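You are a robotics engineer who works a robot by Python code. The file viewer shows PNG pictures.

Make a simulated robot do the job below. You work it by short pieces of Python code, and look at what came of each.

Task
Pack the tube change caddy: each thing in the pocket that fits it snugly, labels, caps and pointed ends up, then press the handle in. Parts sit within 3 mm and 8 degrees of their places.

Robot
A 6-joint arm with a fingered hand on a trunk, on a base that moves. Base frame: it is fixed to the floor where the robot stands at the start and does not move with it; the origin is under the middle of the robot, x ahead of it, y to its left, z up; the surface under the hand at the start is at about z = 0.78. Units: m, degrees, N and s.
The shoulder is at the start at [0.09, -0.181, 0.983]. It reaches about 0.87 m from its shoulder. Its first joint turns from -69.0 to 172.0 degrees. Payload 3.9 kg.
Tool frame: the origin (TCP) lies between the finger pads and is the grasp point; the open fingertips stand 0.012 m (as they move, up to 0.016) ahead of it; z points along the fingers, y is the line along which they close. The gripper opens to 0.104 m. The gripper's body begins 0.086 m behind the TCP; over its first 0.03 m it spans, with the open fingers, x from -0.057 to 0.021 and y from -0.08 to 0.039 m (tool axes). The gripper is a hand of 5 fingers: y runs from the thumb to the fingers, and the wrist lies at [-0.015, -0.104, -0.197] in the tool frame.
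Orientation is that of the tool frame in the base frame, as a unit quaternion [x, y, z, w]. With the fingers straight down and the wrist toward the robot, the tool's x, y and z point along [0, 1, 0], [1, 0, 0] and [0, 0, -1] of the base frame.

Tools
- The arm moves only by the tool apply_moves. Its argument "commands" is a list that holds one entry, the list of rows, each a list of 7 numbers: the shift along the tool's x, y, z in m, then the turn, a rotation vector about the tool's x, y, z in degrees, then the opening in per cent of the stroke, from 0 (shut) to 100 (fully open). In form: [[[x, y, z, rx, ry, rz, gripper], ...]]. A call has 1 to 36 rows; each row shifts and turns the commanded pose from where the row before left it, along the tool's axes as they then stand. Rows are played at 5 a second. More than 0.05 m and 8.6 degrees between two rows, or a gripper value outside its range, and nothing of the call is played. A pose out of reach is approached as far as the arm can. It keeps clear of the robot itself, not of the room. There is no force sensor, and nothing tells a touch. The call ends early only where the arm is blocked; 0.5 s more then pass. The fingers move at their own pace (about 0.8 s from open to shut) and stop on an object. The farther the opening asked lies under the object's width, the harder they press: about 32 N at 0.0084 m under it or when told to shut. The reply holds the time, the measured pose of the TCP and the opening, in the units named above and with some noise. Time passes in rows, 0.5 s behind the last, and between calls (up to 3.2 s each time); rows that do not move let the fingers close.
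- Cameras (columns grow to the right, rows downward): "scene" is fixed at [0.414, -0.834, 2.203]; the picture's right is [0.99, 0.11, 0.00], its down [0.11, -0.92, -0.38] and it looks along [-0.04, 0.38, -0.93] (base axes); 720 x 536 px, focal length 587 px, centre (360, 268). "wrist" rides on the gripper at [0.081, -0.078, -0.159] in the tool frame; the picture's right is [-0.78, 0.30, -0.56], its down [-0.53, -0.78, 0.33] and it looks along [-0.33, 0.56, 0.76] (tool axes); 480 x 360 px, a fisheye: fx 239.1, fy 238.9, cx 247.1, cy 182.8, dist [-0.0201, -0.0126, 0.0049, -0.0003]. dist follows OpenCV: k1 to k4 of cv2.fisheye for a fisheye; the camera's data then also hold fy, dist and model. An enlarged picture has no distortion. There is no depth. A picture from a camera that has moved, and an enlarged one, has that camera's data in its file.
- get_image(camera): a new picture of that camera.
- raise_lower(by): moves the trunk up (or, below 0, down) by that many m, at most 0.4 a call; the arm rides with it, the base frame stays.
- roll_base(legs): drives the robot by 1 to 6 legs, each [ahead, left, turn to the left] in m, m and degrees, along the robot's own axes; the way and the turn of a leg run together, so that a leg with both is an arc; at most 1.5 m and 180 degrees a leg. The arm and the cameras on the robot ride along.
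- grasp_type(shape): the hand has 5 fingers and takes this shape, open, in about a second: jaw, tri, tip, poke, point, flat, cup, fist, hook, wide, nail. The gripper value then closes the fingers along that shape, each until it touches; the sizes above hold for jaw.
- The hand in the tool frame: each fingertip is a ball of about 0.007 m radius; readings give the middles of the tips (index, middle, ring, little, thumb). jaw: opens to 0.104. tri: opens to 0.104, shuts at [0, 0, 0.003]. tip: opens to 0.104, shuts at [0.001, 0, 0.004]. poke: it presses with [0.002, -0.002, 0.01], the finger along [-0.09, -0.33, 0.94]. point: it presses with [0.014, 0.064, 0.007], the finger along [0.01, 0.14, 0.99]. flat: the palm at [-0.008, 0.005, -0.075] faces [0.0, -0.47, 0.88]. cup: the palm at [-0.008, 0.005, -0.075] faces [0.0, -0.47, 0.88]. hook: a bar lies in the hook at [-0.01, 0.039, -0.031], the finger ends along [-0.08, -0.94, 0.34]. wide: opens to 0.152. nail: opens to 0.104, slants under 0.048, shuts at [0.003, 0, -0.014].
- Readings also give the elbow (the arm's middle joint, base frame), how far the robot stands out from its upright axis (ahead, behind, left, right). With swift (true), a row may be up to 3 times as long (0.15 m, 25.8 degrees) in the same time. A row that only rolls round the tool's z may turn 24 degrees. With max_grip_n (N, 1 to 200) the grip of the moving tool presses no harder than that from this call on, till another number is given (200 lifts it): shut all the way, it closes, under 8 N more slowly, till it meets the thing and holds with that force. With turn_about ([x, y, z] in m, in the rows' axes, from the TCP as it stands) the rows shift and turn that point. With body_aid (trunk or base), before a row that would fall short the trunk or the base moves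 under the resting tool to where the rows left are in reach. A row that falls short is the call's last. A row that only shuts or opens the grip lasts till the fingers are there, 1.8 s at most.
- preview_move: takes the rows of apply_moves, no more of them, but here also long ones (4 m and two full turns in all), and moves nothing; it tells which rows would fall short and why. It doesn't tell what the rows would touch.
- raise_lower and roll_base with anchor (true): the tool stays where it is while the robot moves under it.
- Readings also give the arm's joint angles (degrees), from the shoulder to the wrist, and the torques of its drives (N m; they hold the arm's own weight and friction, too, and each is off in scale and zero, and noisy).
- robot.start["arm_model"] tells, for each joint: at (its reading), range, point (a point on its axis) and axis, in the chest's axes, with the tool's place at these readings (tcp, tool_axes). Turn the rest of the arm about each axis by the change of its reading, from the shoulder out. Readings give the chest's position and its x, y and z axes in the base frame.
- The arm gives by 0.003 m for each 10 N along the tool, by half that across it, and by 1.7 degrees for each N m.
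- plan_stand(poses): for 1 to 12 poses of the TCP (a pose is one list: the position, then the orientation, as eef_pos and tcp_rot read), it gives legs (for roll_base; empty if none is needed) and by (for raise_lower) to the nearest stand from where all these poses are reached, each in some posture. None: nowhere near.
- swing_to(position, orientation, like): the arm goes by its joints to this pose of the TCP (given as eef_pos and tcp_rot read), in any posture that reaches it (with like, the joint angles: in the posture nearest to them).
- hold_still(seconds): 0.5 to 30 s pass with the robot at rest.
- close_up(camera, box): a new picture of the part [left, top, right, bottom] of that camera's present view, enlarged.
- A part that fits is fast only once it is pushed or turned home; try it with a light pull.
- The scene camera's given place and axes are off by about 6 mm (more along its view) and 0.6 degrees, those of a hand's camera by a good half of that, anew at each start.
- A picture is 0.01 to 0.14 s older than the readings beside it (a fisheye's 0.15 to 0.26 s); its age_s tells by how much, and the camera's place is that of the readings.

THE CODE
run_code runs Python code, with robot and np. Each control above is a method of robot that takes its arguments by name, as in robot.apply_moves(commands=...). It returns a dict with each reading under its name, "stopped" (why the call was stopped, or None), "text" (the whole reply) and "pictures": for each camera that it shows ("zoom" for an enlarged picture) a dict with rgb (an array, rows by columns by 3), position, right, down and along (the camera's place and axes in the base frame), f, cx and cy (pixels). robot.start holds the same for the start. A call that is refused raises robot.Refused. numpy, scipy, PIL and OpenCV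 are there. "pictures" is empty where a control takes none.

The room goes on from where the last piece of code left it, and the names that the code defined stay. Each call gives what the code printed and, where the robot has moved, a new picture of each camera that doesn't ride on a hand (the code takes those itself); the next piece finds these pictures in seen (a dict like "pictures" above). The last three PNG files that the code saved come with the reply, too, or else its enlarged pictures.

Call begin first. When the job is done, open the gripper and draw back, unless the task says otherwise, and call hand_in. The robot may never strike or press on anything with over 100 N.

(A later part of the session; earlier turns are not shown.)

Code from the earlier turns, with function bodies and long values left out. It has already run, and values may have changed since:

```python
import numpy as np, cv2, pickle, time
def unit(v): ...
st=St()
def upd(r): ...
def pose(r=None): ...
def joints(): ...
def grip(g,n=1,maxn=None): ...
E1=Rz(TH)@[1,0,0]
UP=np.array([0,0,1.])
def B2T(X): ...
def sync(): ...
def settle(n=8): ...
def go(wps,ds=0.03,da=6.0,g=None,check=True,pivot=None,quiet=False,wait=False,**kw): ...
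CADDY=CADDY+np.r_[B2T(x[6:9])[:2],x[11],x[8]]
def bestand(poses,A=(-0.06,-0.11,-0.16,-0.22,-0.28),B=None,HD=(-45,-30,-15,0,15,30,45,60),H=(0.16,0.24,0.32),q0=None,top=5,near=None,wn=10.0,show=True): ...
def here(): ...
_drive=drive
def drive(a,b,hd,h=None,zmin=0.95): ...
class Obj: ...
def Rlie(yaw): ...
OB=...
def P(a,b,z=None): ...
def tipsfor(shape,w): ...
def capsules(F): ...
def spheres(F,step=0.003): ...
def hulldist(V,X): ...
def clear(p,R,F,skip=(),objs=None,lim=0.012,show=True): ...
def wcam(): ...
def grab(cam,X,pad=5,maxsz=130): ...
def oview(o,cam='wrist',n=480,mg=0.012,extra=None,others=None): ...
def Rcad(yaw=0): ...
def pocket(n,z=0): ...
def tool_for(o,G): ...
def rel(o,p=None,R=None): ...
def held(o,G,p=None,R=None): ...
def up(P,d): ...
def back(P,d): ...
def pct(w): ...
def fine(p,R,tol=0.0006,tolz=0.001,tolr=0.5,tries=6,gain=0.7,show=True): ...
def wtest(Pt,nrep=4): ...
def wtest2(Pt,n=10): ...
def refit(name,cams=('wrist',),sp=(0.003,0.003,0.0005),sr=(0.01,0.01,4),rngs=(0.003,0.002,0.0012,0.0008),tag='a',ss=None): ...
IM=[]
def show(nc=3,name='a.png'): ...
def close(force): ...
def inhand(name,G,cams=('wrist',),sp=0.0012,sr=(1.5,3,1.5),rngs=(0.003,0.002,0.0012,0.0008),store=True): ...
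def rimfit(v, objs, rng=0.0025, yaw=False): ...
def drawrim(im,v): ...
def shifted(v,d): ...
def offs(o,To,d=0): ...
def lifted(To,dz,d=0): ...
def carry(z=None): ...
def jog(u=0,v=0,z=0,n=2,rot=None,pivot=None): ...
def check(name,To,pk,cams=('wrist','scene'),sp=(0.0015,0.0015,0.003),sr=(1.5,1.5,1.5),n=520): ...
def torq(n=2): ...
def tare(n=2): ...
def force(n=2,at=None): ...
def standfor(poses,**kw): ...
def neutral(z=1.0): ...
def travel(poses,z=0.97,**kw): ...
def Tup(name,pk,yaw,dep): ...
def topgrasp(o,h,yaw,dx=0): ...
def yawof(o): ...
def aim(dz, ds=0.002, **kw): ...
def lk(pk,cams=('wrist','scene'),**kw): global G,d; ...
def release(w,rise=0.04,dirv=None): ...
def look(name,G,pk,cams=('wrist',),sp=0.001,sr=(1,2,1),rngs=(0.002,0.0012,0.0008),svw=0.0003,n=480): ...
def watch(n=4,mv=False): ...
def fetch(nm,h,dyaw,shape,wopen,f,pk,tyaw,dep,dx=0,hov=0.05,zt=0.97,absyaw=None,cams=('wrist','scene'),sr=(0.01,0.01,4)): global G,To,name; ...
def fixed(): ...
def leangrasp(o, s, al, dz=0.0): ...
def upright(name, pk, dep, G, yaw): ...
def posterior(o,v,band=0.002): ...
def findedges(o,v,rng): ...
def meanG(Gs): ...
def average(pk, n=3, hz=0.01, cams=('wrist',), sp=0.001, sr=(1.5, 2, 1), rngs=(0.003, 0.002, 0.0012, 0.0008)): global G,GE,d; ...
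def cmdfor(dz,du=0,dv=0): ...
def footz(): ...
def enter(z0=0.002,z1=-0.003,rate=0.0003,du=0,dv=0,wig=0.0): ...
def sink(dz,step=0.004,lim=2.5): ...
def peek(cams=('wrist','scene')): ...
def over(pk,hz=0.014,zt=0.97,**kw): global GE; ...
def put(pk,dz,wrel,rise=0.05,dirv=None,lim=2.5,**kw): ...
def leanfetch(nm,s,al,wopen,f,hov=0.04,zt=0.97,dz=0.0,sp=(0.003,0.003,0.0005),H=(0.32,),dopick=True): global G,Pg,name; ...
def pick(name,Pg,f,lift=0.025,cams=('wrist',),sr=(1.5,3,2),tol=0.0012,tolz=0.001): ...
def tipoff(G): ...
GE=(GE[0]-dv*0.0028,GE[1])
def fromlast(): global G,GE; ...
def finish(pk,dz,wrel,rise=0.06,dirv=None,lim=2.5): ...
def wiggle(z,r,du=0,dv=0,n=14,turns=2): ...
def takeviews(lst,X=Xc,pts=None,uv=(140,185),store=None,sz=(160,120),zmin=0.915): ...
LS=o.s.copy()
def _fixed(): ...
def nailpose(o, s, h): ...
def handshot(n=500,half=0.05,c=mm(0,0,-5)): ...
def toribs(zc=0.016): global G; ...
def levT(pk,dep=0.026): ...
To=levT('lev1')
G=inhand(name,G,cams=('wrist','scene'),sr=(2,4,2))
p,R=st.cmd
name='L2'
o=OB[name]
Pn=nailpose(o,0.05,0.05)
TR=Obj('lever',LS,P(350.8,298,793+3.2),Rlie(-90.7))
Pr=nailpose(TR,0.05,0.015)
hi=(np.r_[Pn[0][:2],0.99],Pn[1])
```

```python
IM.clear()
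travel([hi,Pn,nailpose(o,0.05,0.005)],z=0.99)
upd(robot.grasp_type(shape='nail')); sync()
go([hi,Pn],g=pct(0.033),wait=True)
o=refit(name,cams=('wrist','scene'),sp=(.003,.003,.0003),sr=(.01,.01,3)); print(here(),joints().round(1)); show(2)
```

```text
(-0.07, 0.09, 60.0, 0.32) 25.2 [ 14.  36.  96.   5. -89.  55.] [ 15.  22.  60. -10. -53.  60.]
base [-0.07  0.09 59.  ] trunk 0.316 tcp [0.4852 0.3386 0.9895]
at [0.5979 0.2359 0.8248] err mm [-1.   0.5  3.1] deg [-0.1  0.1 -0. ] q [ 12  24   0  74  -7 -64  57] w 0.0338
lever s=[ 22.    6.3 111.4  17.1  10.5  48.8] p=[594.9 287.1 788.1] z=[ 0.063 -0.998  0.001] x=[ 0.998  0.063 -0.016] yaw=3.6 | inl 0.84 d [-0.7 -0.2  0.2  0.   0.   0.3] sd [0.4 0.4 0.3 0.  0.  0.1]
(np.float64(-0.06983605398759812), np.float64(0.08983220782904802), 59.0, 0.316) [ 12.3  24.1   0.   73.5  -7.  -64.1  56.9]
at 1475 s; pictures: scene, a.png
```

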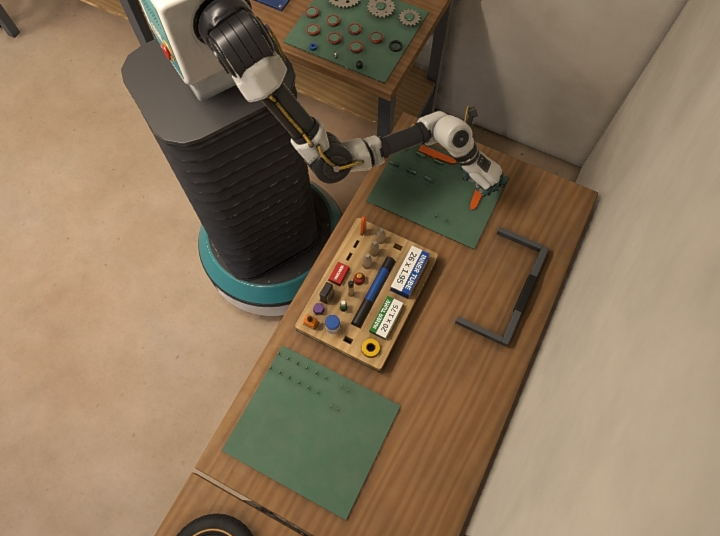

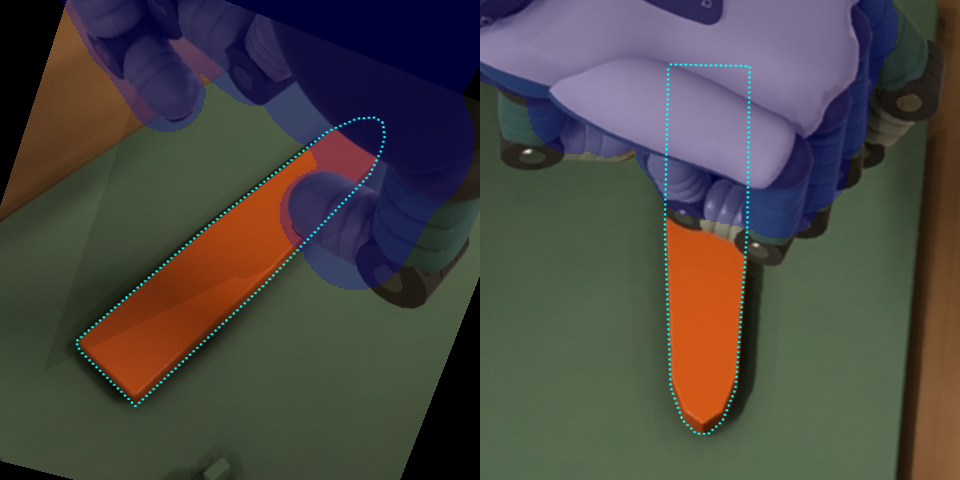

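```python
def nailpick(s):
    global G
    o=OB[name]
    go(nailpose(o,s,0.02),ds=0.008,wait=True); go(nailpose(o,s,0.013),ds=0.003,wait=True,quiet=True); tare()
    for h in (0.010,0.008,0.007,0.006,0.005,0.004):
        go(nailpose(o,s,h),ds=0.001,check=False,wait=True,quiet=True); F=force(); print(h,F,(B2T(pose()[0]-st.cmd[0])*1000).round(1))
        if F[2]>2.2: break
    G=rel(OB[name]); grip(0,1,5); settle(); print('w',st.last['gripper_width'])
    go(up(st.cmd,0.018),ds=0.006,check=False,wait=True); print('w',st.last['gripper_width'])
    G=inhand(name,G,cams=('wrist','scene'),sp=0.002,sr=(4,4,3),rngs=(0.005,0.003,0.002,0.0012,0.0008)); print(G[0]*1000,G[1].round(3))
IM.clear(); nailpick(0.05); show(2)
```

```text
at [0.5978 0.2349 0.7917] err mm [-0.4 -0.3 -0. ] deg [0.  0.2 0.3] q [ 13  22   0  67  -9 -58  58] w 0.0338
0.01 [ 0.3  0.1 -0.3] [ 0.6  0.1 -0.2]
0.008 [ 0.6 -0.1  0.7] [0.7 0.1 0.4]
0.007 [0.7 0.7 2.3] [1.2 0.2 0.8]
w 0.0177
at [0.597  0.2352 0.7965] err mm [-1.2 -0.  -0.2] deg [0.  0.2 0.3] q [ 13  23   0  68  -9 -59  57] w 0.0176
w 0.0176
lever s=[ 22.    6.3 111.4  17.1  10.5  48.8] p=[592.9 289.6 804.8] z=[ 0.063 -0.998 -0.008] x=[0.998 0.063 0.018] yaw=3.6 | inl 0.86 d [ 2.8  0.9  0.7 -2.1  0.5  0. ] sd [0.5 0.6 0.7 1.9 1.  0.4]
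[ 0.4437 -7.8621 54.7189] [[-0.005  1.    -0.021]
 [-0.009 -0.021 -1.   ]
 [-1.    -0.005  0.009]]
at 1489 s; pictures: scene, a.png
```

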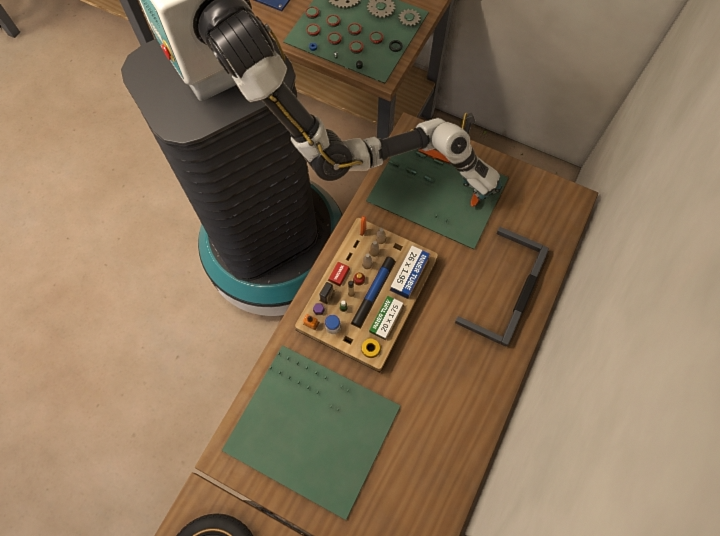

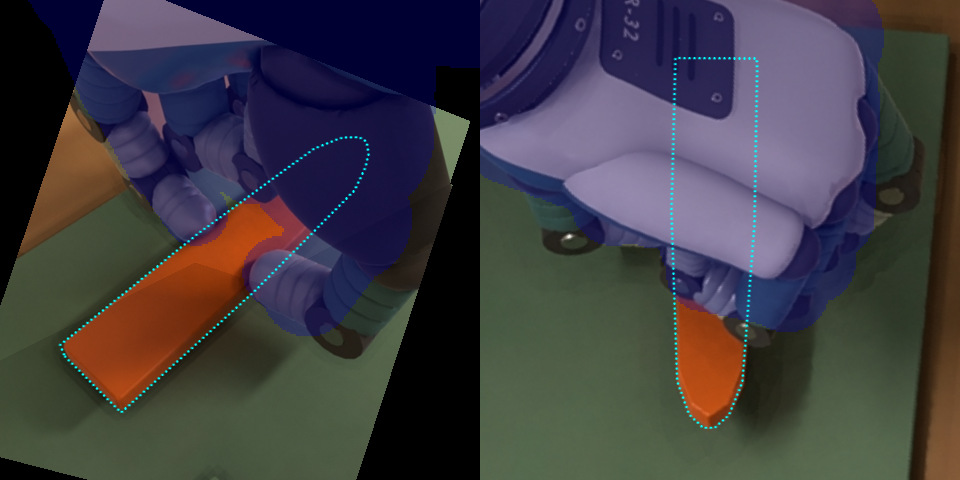

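```python
IM.clear()
go(up(st.cmd,0.016),ds=0.005,wait=True)
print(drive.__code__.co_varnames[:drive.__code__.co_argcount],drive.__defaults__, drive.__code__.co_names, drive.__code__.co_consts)
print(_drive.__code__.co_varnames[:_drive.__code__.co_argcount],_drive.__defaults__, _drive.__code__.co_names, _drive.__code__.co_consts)
r=bestand([nailpose(TR,0.05,0.04),nailpose(TR,0.05,0.012)],A=(-0.25,-0.3),B=(0.03,0.06,0.09),HD=(60,),H=(0.32,))
```

```text
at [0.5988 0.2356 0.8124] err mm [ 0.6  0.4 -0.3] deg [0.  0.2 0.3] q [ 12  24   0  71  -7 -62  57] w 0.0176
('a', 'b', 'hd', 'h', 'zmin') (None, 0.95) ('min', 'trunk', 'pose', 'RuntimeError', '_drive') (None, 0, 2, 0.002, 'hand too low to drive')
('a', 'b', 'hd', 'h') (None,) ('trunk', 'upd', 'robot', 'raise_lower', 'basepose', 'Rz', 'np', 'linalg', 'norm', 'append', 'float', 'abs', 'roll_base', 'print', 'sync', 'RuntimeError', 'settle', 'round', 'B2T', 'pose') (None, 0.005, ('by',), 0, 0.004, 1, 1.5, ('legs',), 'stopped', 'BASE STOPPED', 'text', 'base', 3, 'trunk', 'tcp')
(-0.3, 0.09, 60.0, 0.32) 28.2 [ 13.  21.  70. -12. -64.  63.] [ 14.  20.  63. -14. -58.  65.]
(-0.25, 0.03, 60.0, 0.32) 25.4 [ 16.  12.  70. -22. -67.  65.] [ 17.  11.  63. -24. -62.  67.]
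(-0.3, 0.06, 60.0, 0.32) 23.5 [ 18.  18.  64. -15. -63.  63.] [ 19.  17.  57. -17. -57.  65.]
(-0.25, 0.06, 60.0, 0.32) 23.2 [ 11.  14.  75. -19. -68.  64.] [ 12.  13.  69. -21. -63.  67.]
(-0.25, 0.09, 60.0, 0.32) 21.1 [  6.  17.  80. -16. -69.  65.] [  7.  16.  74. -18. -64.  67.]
at 1490 s; pictures: scene
```

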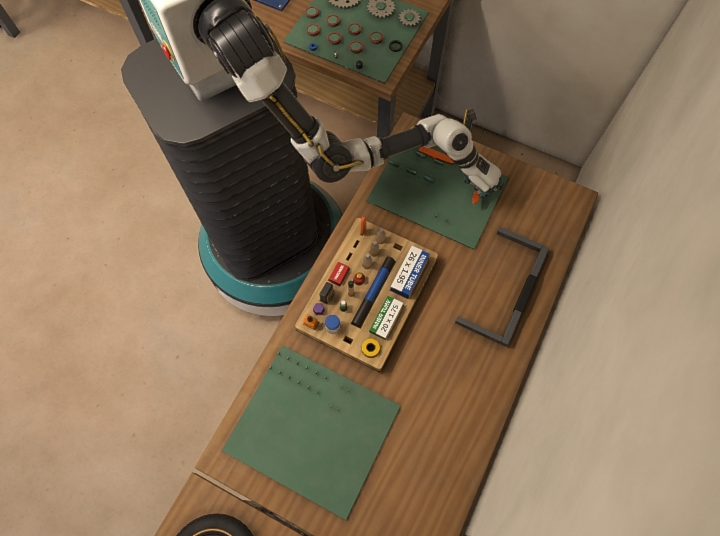

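```python
IM.clear()
go(up(st.cmd,0.012),ds=0.005,wait=True)
drive(-0.28,0.08,59,zmin=0.8); print(st.last['gripper_width'])
toribs(); show(2)
```

```text
at [0.5971 0.2339 0.8243] err mm [-1.1 -1.3 -0.4] deg [0.  0.2 0.3] q [ 12  24   0  74  -6 -64  56] w 0.0173
base [-0.279  0.083 58.5  ] trunk 0.316 tcp [0.3858 0.2264 0.8244]
0.0169
at [0.3512 0.2446 0.8031] err mm [ 0.5  1.2 -1.2] deg [ 0.2 -0.1  0. ] q [ 12  18   0  73 -15 -65  63] w 0.0169
0.0169
lever s=[ 22.    6.3 111.4  17.1  10.5  48.8] p=[351.9 297.5 812.5] z=[-0.02  -1.    -0.001] x=[ 0.998 -0.02   0.063] yaw=-1.1 | inl 0.89 d [-1.6  0.5 -1.6 -2.4 -0.7  0.2] sd [0.5 0.6 0.7 2.6 0.9 0.4]
at [0.3509 0.2454 0.7904] err mm [ 0.4  0.5 -0.4] deg [ 0.2 -0.1  0. ] q [ 12  17   0  70 -16 -63  64] w 0.0169
0.002 [ 0.1 -0.1 -0. ]
0.0005 [0.1 0.  0.5]
-0.001 [-0.5  0.2  2.3]
at [0.3505 0.2468 0.8295] err mm [-0.   1.9 -1.3] deg [ 0.2 -0.1  0. ] q [ 12  19   0  78 -13 -70  61] w 0.0333
lever s=[ 22.    6.3 111.4  17.1  10.5  48.8] p=[350.7 298.7 796.5] z=[-0.009 -1.    -0.004] x=[ 1.    -0.009  0.003] yaw=-0.5 | inl 0.73 d [ 0.   0.8  0.1  0.2 -0.2  0.2] sd [0.4 0.4 0.6 0.4 0.5 0.2]
at 1512 s; pictures: scene, a.png
```

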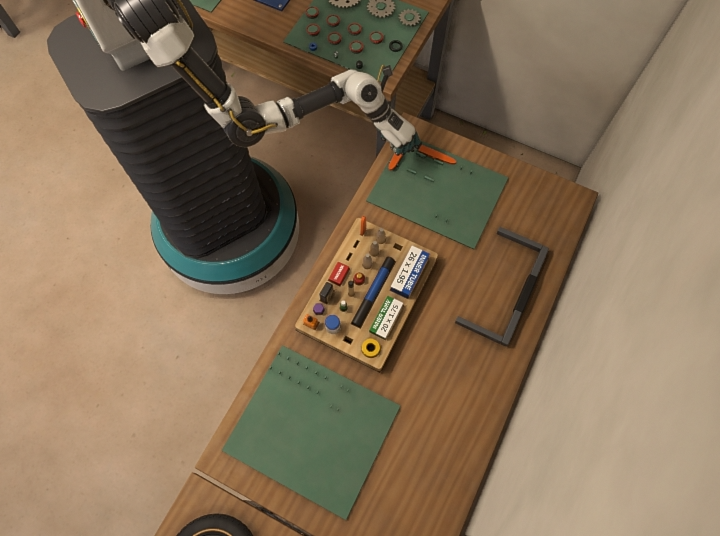

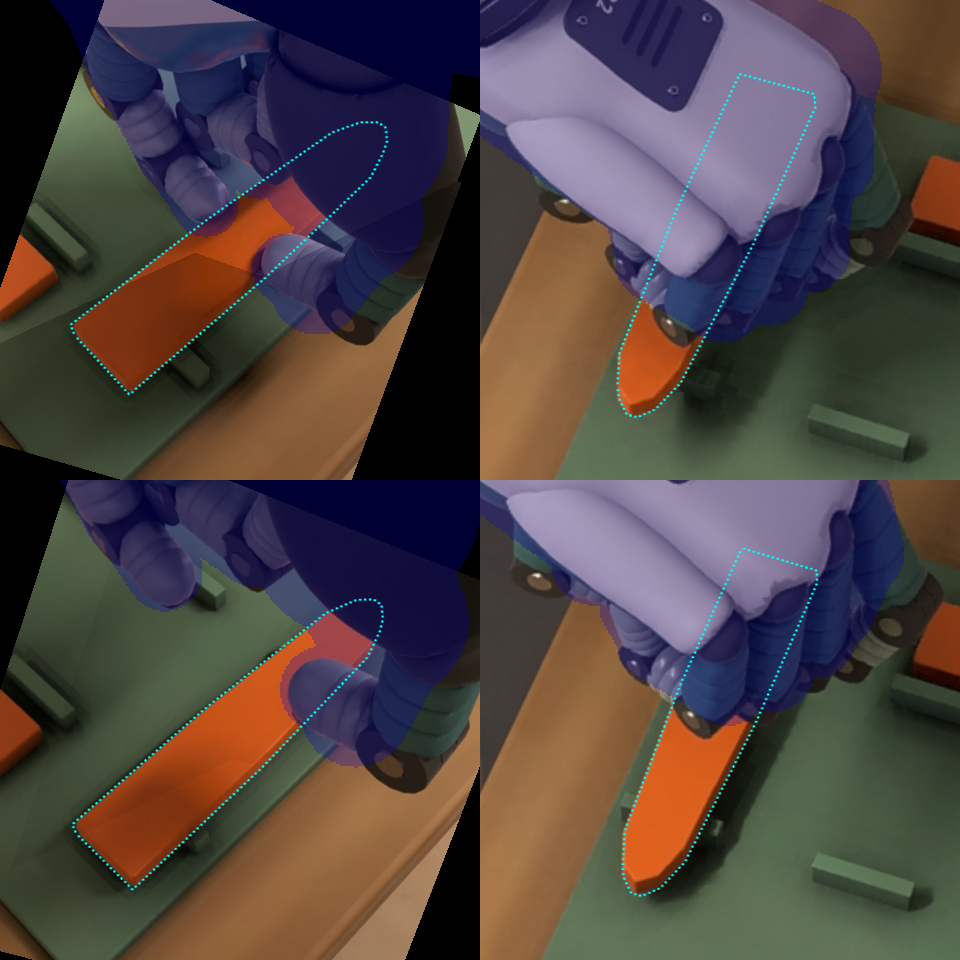

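```python
IM.clear()
go(up(st.cmd,0.06),wait=True)
leanfetch('L2',0.066,40,0.034,9,dopick=False)
Pg=tool_for(OB[name],G)
G=pick(name,Pg,9,lift=0.03,cams=('wrist','scene'),sr=(4,6,2))
print(G[0]*1000,G[1].round(3)); show(2)
```

```text
at [0.3489 0.247  0.8906] err mm [-1.6  2.2 -0.2] deg [ 0.2 -0.1  0. ] q [ 12  22   0  89 -10 -81  59] w 0.0333
  clear: [(3.1, 'matA', 'ix3')]
  clear: []
  clear: []
(-0.25, -0.03, 60.0, 0.32) 18.4 [  3.  26. 103.   3. -58.  84.] [  6.  16.  69.  -9. -26.  87.]
base [-0.253 -0.032 58.6  ] trunk 0.316 tcp [0.3752 0.1301 0.9692]
at [0.3501 0.2296 0.8396] err mm [ 0.1 -1.1  0.9] deg [ 0.1 -0.1 -0.1] q [  5  17   0  80  -5 -36  82] w 0.0354
lever s=[ 22.    6.3 111.4  17.1  10.5  48.8] p=[350.2 299.  796.4] z=[-0.008 -1.    -0.004] x=[ 1.    -0.008  0.003] yaw=-0.5 | inl 0.93 d [-0.4  0.2 -0.1  0.   0.   0.1] sd [0.4 0.5 0.5 0.  0.  0.2]
at [0.3494 0.2316 0.7989] err mm [-0.3  0.6  0.3] deg [ 0.1 -0.1 -0.2] q [  7  15   0  70  -8 -28  84] w 0.0354
  closed w 0.0187 tips [[0.0009, 0.0154, 0.0044], [-0.0083, -0.0026, -0.0593], [0.0005, -0.0162, 0.0028]]
lever s=[ 22.    6.3 111.4  17.1  10.5  48.8] p=[351.2 298.8 825.4] z=[-0.002 -1.     0.017] x=[ 1.    -0.002 -0.019] yaw=-0.1 | inl 0.90 d [-0.1  0.2 -0.   1.2 -1.2  0.5] sd [0.5 0.4 0.8 1.1 0.7 0.9]
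[-0.444   2.7952 67.3283] [[-0.006  1.     0.021]
 [ 0.661  0.019 -0.75 ]
 [-0.75   0.01  -0.661]]
at 1534 s; pictures: scene, a.png
```

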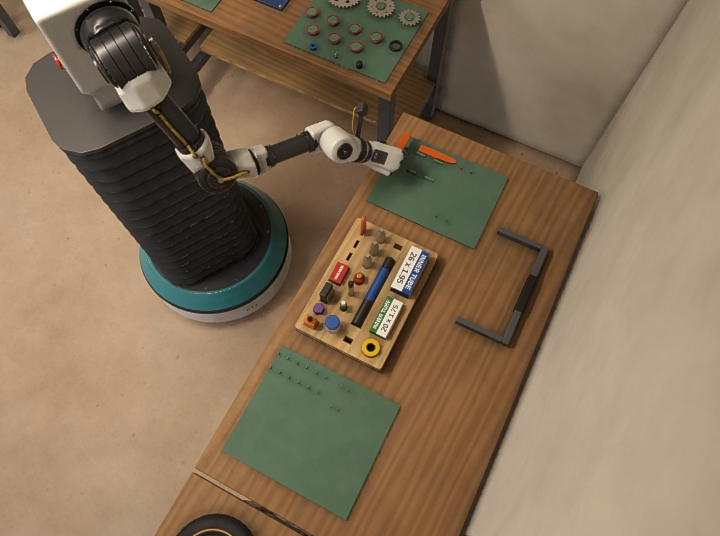

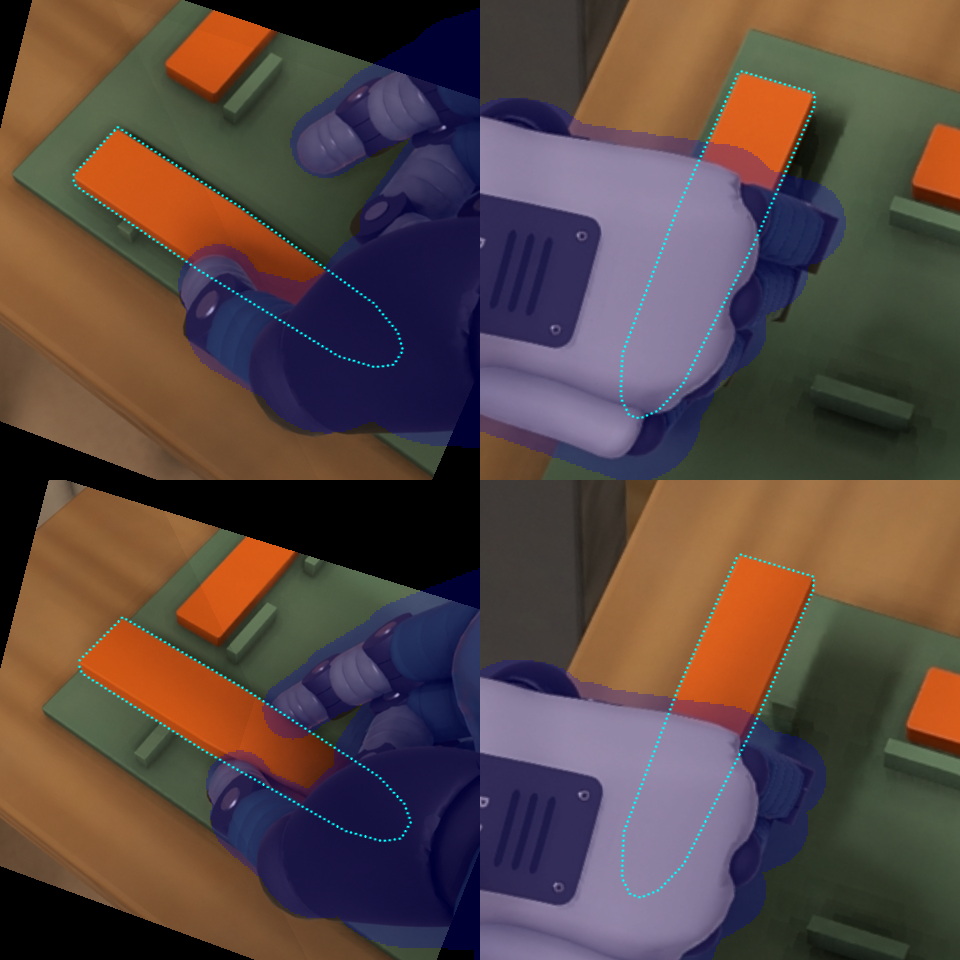

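```python
IM.clear()
To=levT('lev2'); p,R=st.cmd
go((np.r_[p[:2],1.0],R),ds=0.02,wait=True)
over('lev2',hz=0.04,zt=1.0,A=(-0.25,-0.3),H=(0.32,))
print(here(),joints().round(1),st.last['gripper_width'])
G=inhand(name,G,cams=('wrist','scene'),sr=(2,4,2)); print(G[0]*1000,G[1].round(3))
for dz in (0.04,0.02,0):
    clear(*up(tool_for(To,G),dz),tipsfor('tip',0.018),skip=[name],lim=0.02)
show(2)
```

```text
at [0.3502 0.2307 1.0006] err mm [0.4 0.2 0.6] deg [ 0.1 -0.1 -0.2] q [  7  26   0 107   5 -64  82] w 0.0167
(-0.3, -0.03, 30.0, 0.32) 29.6 [ 10.  31. 104.  41. -54. -70.] [  9.  22.  84.  47. -39. -91.]
base [-0.303 -0.031 30.4  ] trunk 0.316 tcp [ 0.3563 -0.0831  1.0003]
at [ 0.3678 -0.0637  0.9283] err mm [-1.   2.2  1. ] deg [ 0.2 -0.1  0.1] q [  8  28   0  97  42 -46 -77] w 0.0161
(np.float64(-0.30323671092958243), np.float64(-0.0305558037794594), 30.4, 0.316) [  7.5  27.7   0.   97.1  42.1 -46.2 -77.4] 0.0161
lever s=[ 22.    6.3 111.4  17.1  10.5  48.8] p=[370.9 -64.6 860.3] z=[-0.    -0.006  1.   ] x=[-0.025  1.     0.006] yaw=91.4 | inl 0.85 d [ 0.3 -1.8  0.7 -1.8  0.2 -1.3] sd [0.6 0.4 0.6 0.5 0.1 0.4]
[ 1.3665  3.1006 68.0884] [[ 0.017  1.    -0.011]
 [ 0.659 -0.019 -0.752]
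 [-0.752  0.006 -0.659]]
  clear: [(5.6, 'L3', 'ix3')]
  clear: [(1.6, 'L3', 'ix3')]
  clear: [(0.9, 'L3', 'ix3')]
at 1547 s; pictures: scene, a.png
```

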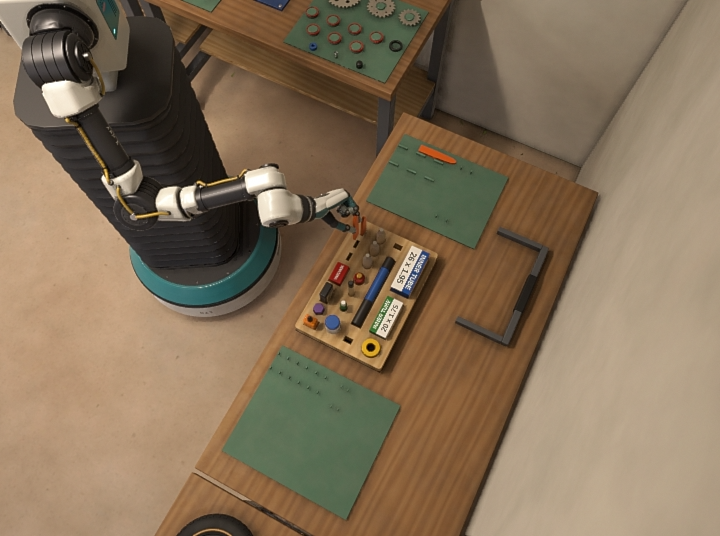

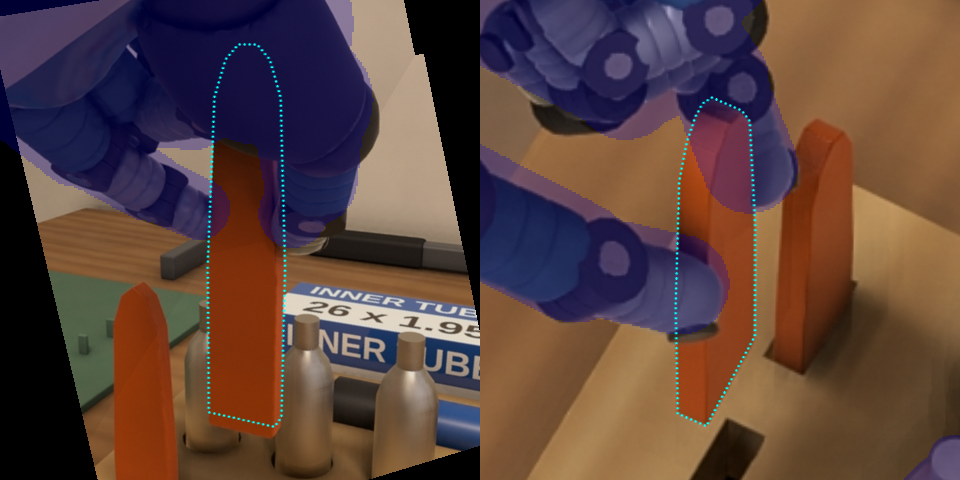

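```python
IM.clear()
G=inhand(name,G,cams=('wrist','scene'),sp=0.003,sr=(4,4,3),rngs=(0.006,0.004,0.002,0.0012,0.0008)); print(G[0]*1000,G[1].round(3),st.last['gripper_width'])
print({k:v for k,v in st.last.items() if 'tip' in k})
peek(); show(2)
```

```text
lever s=[ 22.    6.3 111.4  17.1  10.5  48.8] p=[370.5 -64.4 856.8] z=[ 0.002 -0.01   1.   ] x=[-0.026  1.     0.01 ] yaw=91.5 | inl 0.92 d [ 2.9 -0.1  2.1 -0.2  0.1  0.1] sd [0.5 0.5 0.6 0.4 0.1 0.4]
[ 1.4472  2.7873 71.6034] [[ 0.015  1.    -0.013]
 [ 0.657 -0.02  -0.754]
 [-0.754  0.003 -0.657]] 0.0161
{'fingertips': [[0.001, 0.0136, 0.0043], [-0.0083, -0.0026, -0.0593], [-0.0253, -0.0042, -0.065], [-0.0376, -0.0065, -0.0707], [-0.0002, -0.0157, 0.0032]]}
at 1548 s; pictures: scene, a.png
```

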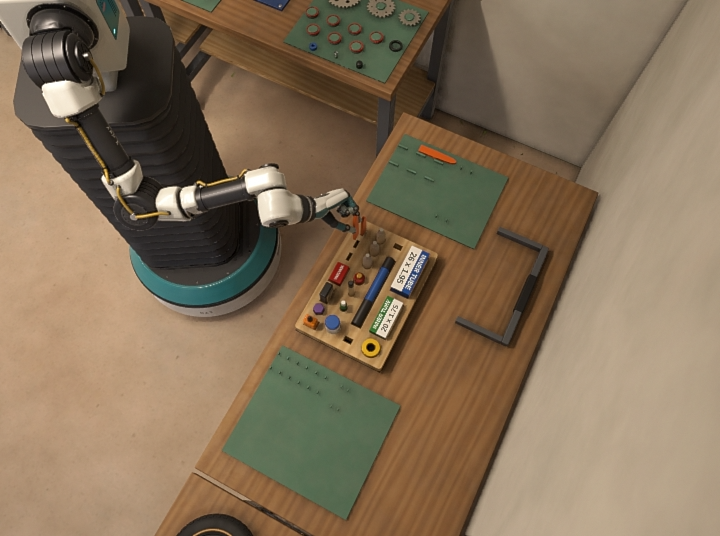

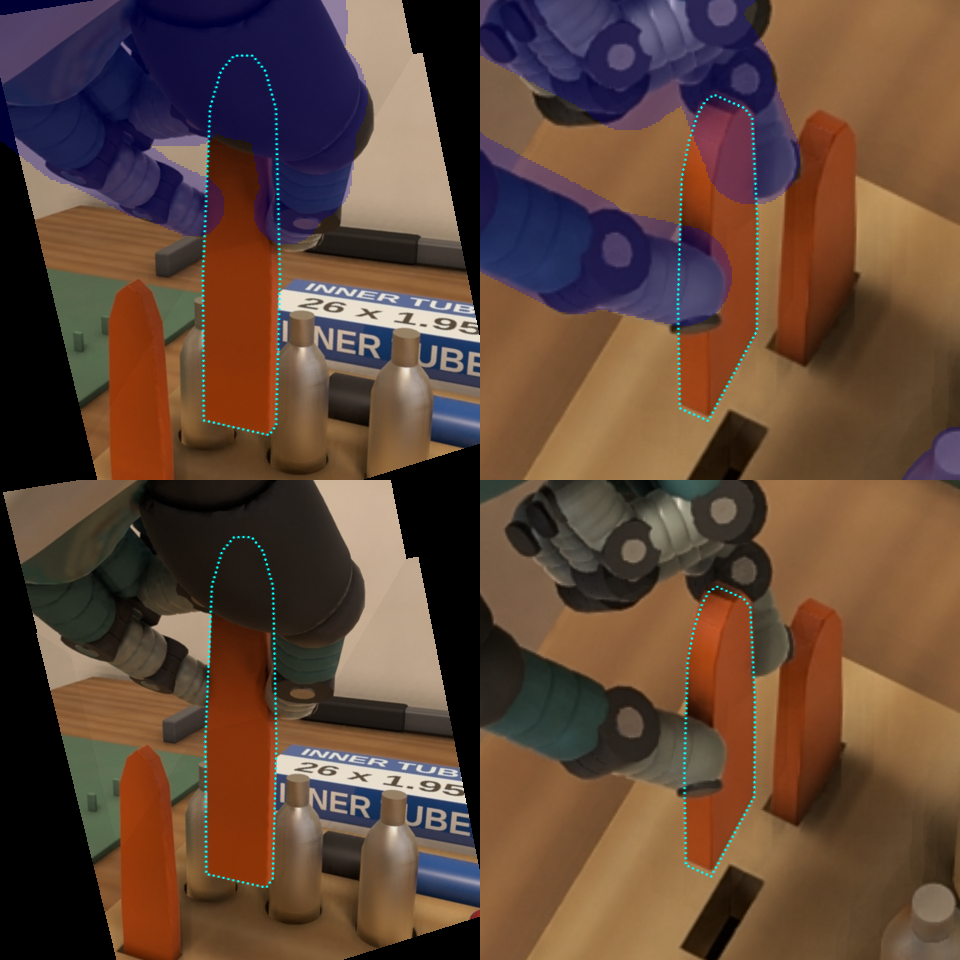

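```python
IM.clear()
average('lev2',4,cams=('wrist','scene')); print(G[0]*1000,G[1].round(3),st.last['gripper_width'])
r=enter(0.003,-0.004); print(r); peek(); show(2)
```

```text
rim wrist [-1.5 -1. ] 66
  rim scene [-0.3 -0.3] 35
lever s=[ 22.    6.3 111.4  17.1  10.5  48.8] p=[369.1 -64.8 827.2] z=[ 0.005 -0.012  1.   ] x=[0.03  0.999 0.012] yaw=88.3 | inl 0.85 d [ 0.8  0.6 -3.   0.2  0.4  1.1] sd [0.3 0.3 0.4 0.6 0.2 0.4]
  off u,v,z: foot [-0.9  1.6 12.2] head [-0.4  0.2 12.2] turn [ 0.7  0.3 -0.9]
  rim wrist [-2.5 -1. ] 58
  rim scene [-0.3 -0.3] 36
lever s=[ 22.    6.3 111.4  17.1  10.5  48.8] p=[368.9 -67.7 826.5] z=[-0.005  0.015  1.   ] x=[ 0.011  1.    -0.015] yaw=89.4 | inl 0.89 d [-0.6 -0.8 -0.6  0.5 -0.4 -1.1] sd [0.3 0.3 0.4 0.5 0.2 0.4]
  off u,v,z: foot [-0.1 -1.3 11.6] head [-0.7  0.4 11.6] turn [-0.9 -0.3  0.2]
  rim wrist [0.2 1.1] 43
  rim scene [-0.3 -0.4] 42
lever s=[ 22.    6.3 111.4  17.1  10.5  48.8] p=[371.9 -65.4 824.9] z=[-0.008  0.015  1.   ] x=[ 0.008  1.    -0.015] yaw=89.5 | inl 0.91 d [-2.5  1.9  0.7 -0.  -0.4 -0.6] sd [0.3 0.3 0.4 0.5 0.2 0.4]
  off u,v,z: foot [ 0.3 -1.1 10. ] head [-0.6  0.6 10. ] turn [-0.9 -0.4  0.4]
  rim wrist [0.6 1.1] 36
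  rim scene [-0.3 -0.2] 44
lever s=[ 22.    6.3 111.4  17.1  10.5  48.8] p=[372.1 -64.9 825.4] z=[-0.003  0.007  1.   ] x=[ 0.006  1.    -0.007] yaw=89.7 | inl 0.92 d [-1.7  1.5  0.8 -0.1 -0.2 -0.5] sd [0.3 0.3 0.4 0.5 0.2 0.4]
  off u,v,z: foot [ 0.  -0.6 10.5] head [-0.3  0.2 10.5] turn [-0.4 -0.2  0.5]
  spread mm [0.3 0.7 0.3] G [ 0.2  1.1 69.1] GE [ 0.8  1.8 69.6]
[ 0.2177  1.0783 69.1433] [[ 0.011  1.    -0.006]
 [ 0.657 -0.012 -0.754]
 [-0.754  0.004 -0.657]] 0.0162
   entered to -4.0 (measured -3.9) F [-0.  -0.1  0.1]
[-0.  -0.1  0.1]
at 1563 s; pictures: scene, a.png
```

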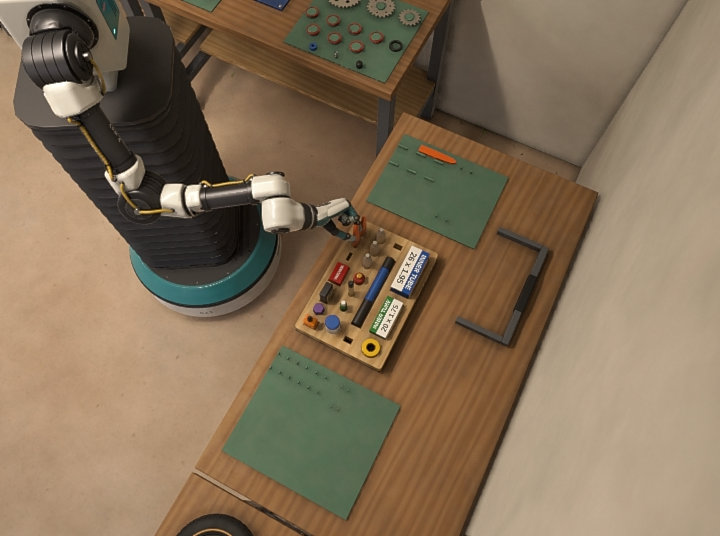

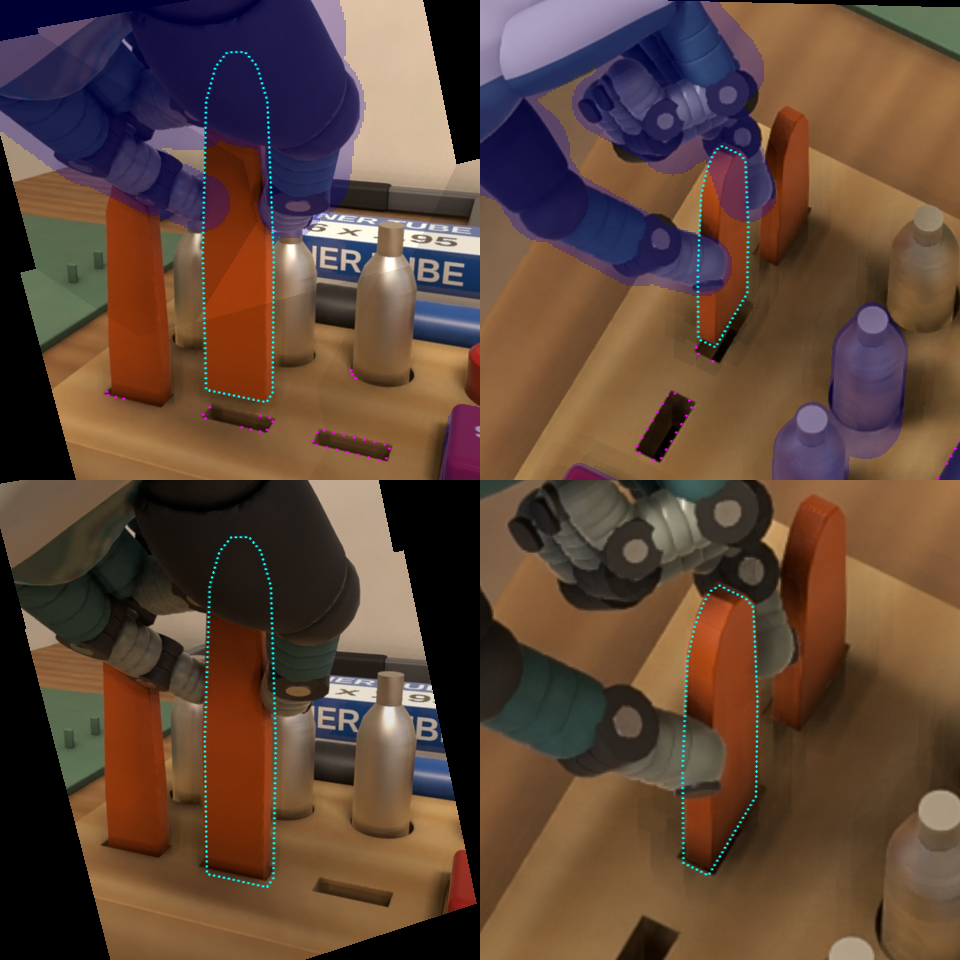

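```python
IM.clear()
def levdown(pk,w=0.024):
    ok=sink(-0.024,lim=2.0)
    if not ok: peek(); return
    for z in (-0.0255,-0.027,-0.0285):
        go(cmdfor(z),ds=0.001,check=False,wait=True,quiet=True); F=force(); print(z,F,(held(OB[name],GE).p[2]-CADDY[3])*1000)
        if F[2]>0.8: break
    go(cmdfor(z+0.001,0,-0.0005),ds=0.001,check=False,wait=True,quiet=True)
    grip(pct(w),2); settle(); print(st.last['gripper_width'],force())
    c,R=st.cmd; dv=unit(-R[:,2]-0.3*E1)
    go((c+dv*0.02,R),ds=0.004,check=False,quiet=True); go((c+dv*0.06,R),ds=0.01,check=False,wait=True); OB[name]=To.copy()
    check(name,To,pk)
levdown('lev2'); show(2)
```

```text
foot -8.0 (measured -7.3) F [ 0.2  0.4 -0. ]
   foot -12.0 (measured -11.8) F [ 0.1 -0.   0. ]
   foot -16.0 (measured -17.0) F [ 0.1 -0.2  0.1]
   foot -20.0 (measured -20.8) F [ 0.1 -0.2  0.1]
   foot -24.0 (measured -26.0) F [ 0.2 -0.1  0. ]
-0.0255 [ 0.1 -0.3  0.2] -25.62544929875521
-0.027 [ 0.2 -0.2  0. ] -28.025449298755166
-0.0285 [ 0.5 -0.4  2.7] -27.722485142448793
0.0251 [ 0.1 -0.3  0.3]
at [ 0.3202 -0.0649  0.8878] err mm [ 1.4 -1.2 -1. ] deg [ 0.   0.1 -0.2] q [ -1  23   0 102  34 -42 -74] w 0.0251
  rim wrist [-0.5 -1.3] 37
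  rim scene [-0.3 -0.2] 17
lever s=[ 22.    6.3 111.4  17.1  10.5  48.8] p=[372.1 -65.  788.1] z=[-0.009 -0.004  1.   ] x=[0.026 1.    0.004] yaw=88.5 | inl 0.87 d [ 0.1  0.2 -0.9  0.2 -0.5 -0.6] sd [0.3 0.3 1.  0.3 0.2 0.7]
  off u,v,z: foot [ 0.6  0.4 -0.9] head [-0.4 -0.  -0.9] turn [ 0.2 -0.5 -0.6]
at 1587 s; pictures: scene, a.png
```

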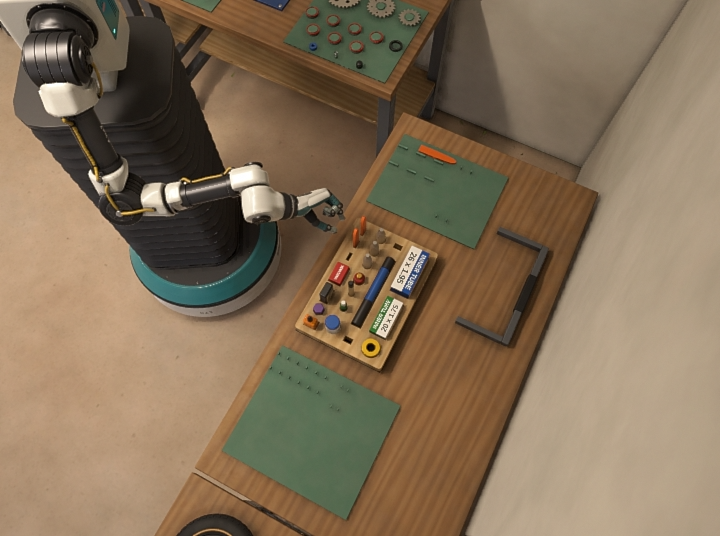

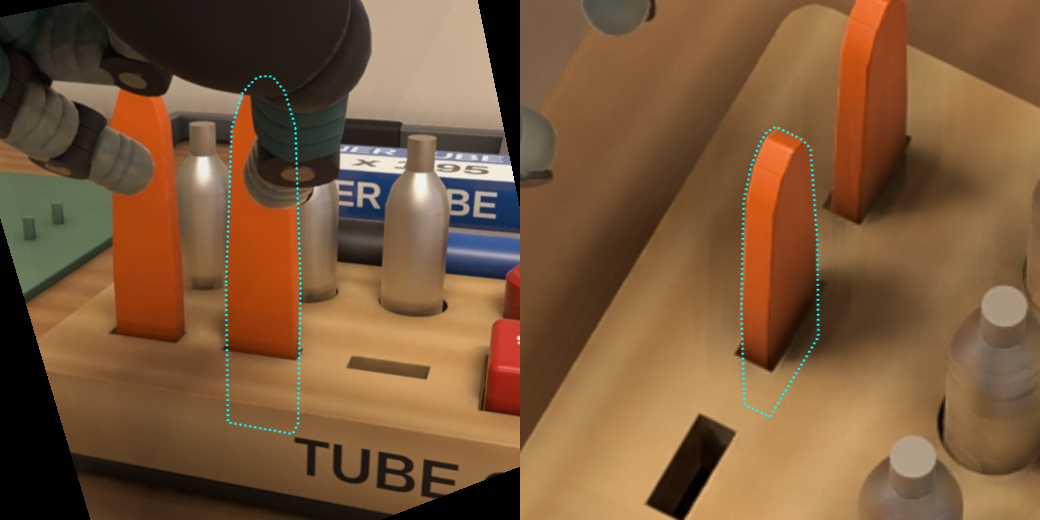

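```python
IM.clear()
p,R=st.cmd; go([(p+UP*0.03-E1*0.02,R),(np.r_[(p-E1*0.02)[:2],0.99],R)],wait=True)
name='L1'; o=OB[name]; sL=0.0385; Pn=nailpose(o,sL,0.05)
hi=(np.r_[Pn[0][:2],0.99],Pn[1])
r=bestand([hi,Pn,nailpose(o,sL,0.005),nailpose(TR,sL,0.03),nailpose(TR,sL,0.012)],H=(0.32,),HD=range(0,100,10),A=(-0.15,-0.2,-0.25,-0.3),B=(-0.15,-0.1,-0.05,0,0.05,0.09))
r2=bestand([hi,Pn,nailpose(o,sL,0.005)],H=(0.32,),HD=range(0,100,10),A=(-0.15,-0.2,-0.25,-0.3),B=(-0.15,-0.1,-0.05,0,0.05,0.09))
```

```text
at [ 0.2979 -0.0655  0.9887] err mm [-1.  -1.8 -1.3] deg [ 0.   0.1 -0.2] q [ -3  31   0 119  30 -53 -59] w 0.0251
(-0.15, -0.05, 70.0, 0.32) 14.5 [ 24.  39.  87.  52. -77. -21.] [ 13.   5.  69. -32. -71.  78.]
(-0.15, -0.1, 80.0, 0.32) 12.4 [ 16.  51.  86.  59. -68. -14.] [ 14.  12.  67. -26. -74.  84.]
(-0.2, 0.09, 60.0, 0.32) 11.7 [ 20.  47.  88.  65. -77. -31.] [  3.  10.  81. -23. -67.  68.]
(-0.15, 0.0, 70.0, 0.32) 10.2 [ 12.  51.  96.  62. -70. -15.] [  5.   8.  79. -28. -73.  77.]
(-0.15, 0.0, 60.0, 0.32) 8.2 [ 29.  29.  87.  47. -84. -28.] [ 12.  -2.  71. -36. -67.  71.]
(-0.15, 0.05, 60.0, 0.32) 25.2 [ 20.  39.  95.  56. -81. -24.] [ 22.  25.  59.  52. -58. -52.]
(-0.15, 0.09, 60.0, 0.32) 23.3 [ 11.  49. 101.  64. -74. -21.] [ 15.  29.  67.  56. -58. -51.]
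(-0.15, 0.09, 50.0, 0.32) 21.1 [ 28.  26.  92.  49. -89. -33.] [ 28.  18.  54.  47. -62. -60.]
(-0.15, 0.0, 70.0, 0.32) 20.8 [ 12.  51.  96.  62. -70. -15.] [ 17.  31.  60.  56. -53. -45.]
(-0.15, -0.05, 70.0, 0.32) 14.5 [ 24.  39.  87.  52. -77. -21.] [ 29.  26.  46.  51. -52. -50.]
at 1589 s; pictures: scene
```

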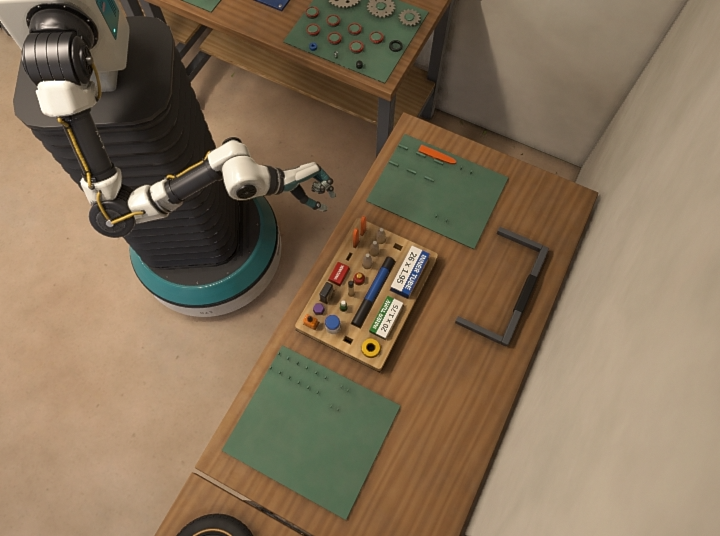

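```python
IM.clear()
neutral(0.99); drive(-0.15,-0.05,70)
upd(robot.grasp_type(shape='nail')); sync()
go([hi,Pn],g=pct(0.033),wait=True)
o=refit(name,cams=('wrist','scene'),sp=(.003,.003,.0003),sr=(.01,.01,3)); print(here(),joints().round(1))
go(nailpose(o,sL,0.022),ds=0.008,wait=True); handshot(); show(2)
```

```text
base [-0.15 -0.05 69.2 ] trunk 0.316 tcp [0.3386 0.2985 0.9886]
at [0.4327 0.2945 0.8221] err mm [-1.9 -0.6  0.4] deg [-0.2  0.2  0.1] q [ 24  29   0  64  48 -60 -38] w 0.0332
lever s=[ 22.    6.3 111.4  17.1  10.5  48.8] p=[394.2 295.1 789.1] z=[ 1.    -0.002 -0.003] x=[ 0.001  1.    -0.015] yaw=89.9 | inl 0.95 d [ 0.2 -0.2 -0.1  0.   0.  -0.1] sd [0.3 0.4 0.3 0.  0.  0.1]
(np.float64(-0.14994212070047389), np.float64(-0.04999850437607624), 69.2, 0.316) [ 23.6  28.7   0.   64.3  47.9 -60.2 -38.5]
at [0.4354 0.2965 0.7932] err mm [ 0.6  1.4 -0.5] deg [-0.2  0.2  0.2] q [ 26  27   0  55  49 -56 -44] w 0.0332
at 1604 s; pictures: scene, a.png
```

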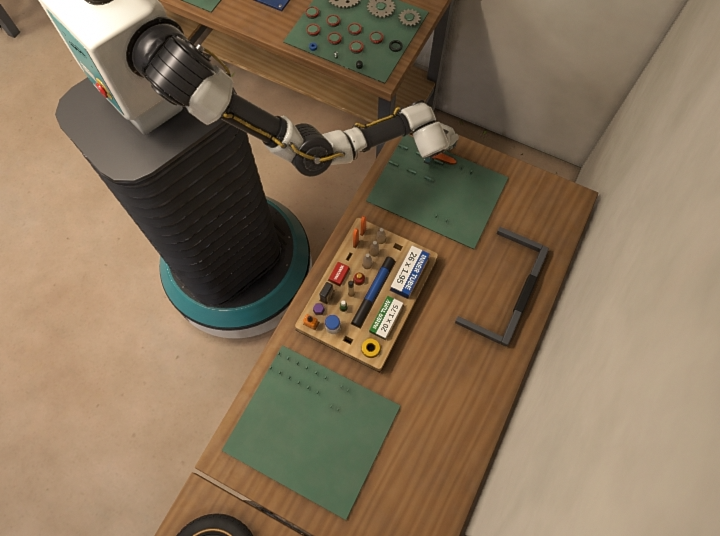

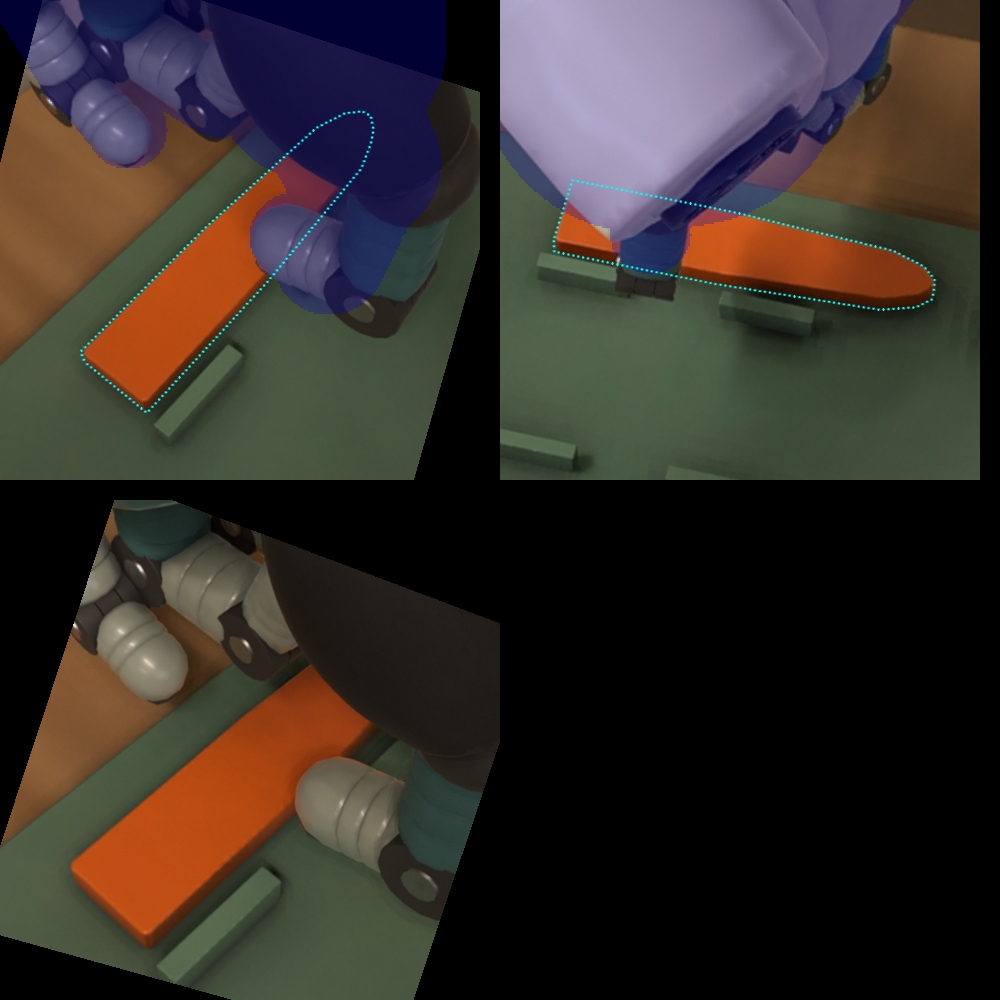

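```python
IM.clear(); nailpick(sL); show(2)
```

```text
at [0.4343 0.297  0.7908] err mm [-0.4  1.9 -0.9] deg [-0.2  0.2  0.2] q [ 27  27   0  55  49 -56 -45] w 0.0332
0.01 [ 0.  -0.1  0.2] [-0.5  1.1 -0.3]
0.008 [-0.  -0.1  0.4] [0.2 1.5 0. ]
0.007 [0.6 0.8 1.9] [0.3 1.2 0.5]
0.006 [0.8 0.6 2.9] [0.1 1.  1.5]
w 0.018
at [0.4348 0.296  0.7969] err mm [0.1 0.9 1.2] deg [-0.2  0.3  0.1] q [ 26  27   0  57  49 -57 -44] w 0.0173
w 0.0173
lever s=[ 22.    6.3 111.4  17.1  10.5  48.8] p=[393.7 295.9 804.8] z=[ 1.    -0.014 -0.014] x=[0.014 0.998 0.055] yaw=89.2 | inl 0.93 d [ 0.6  1.1  2.4 -4.1  0.5  0.6] sd [0.6 0.9 1.  2.2 1.7 0.9]
[ 0.2721 -7.3484 41.1918] [[-0.014  0.998 -0.06 ]
 [-0.01  -0.06  -0.998]
 [-1.    -0.013  0.011]]
at 1621 s; pictures: scene, a.png
```

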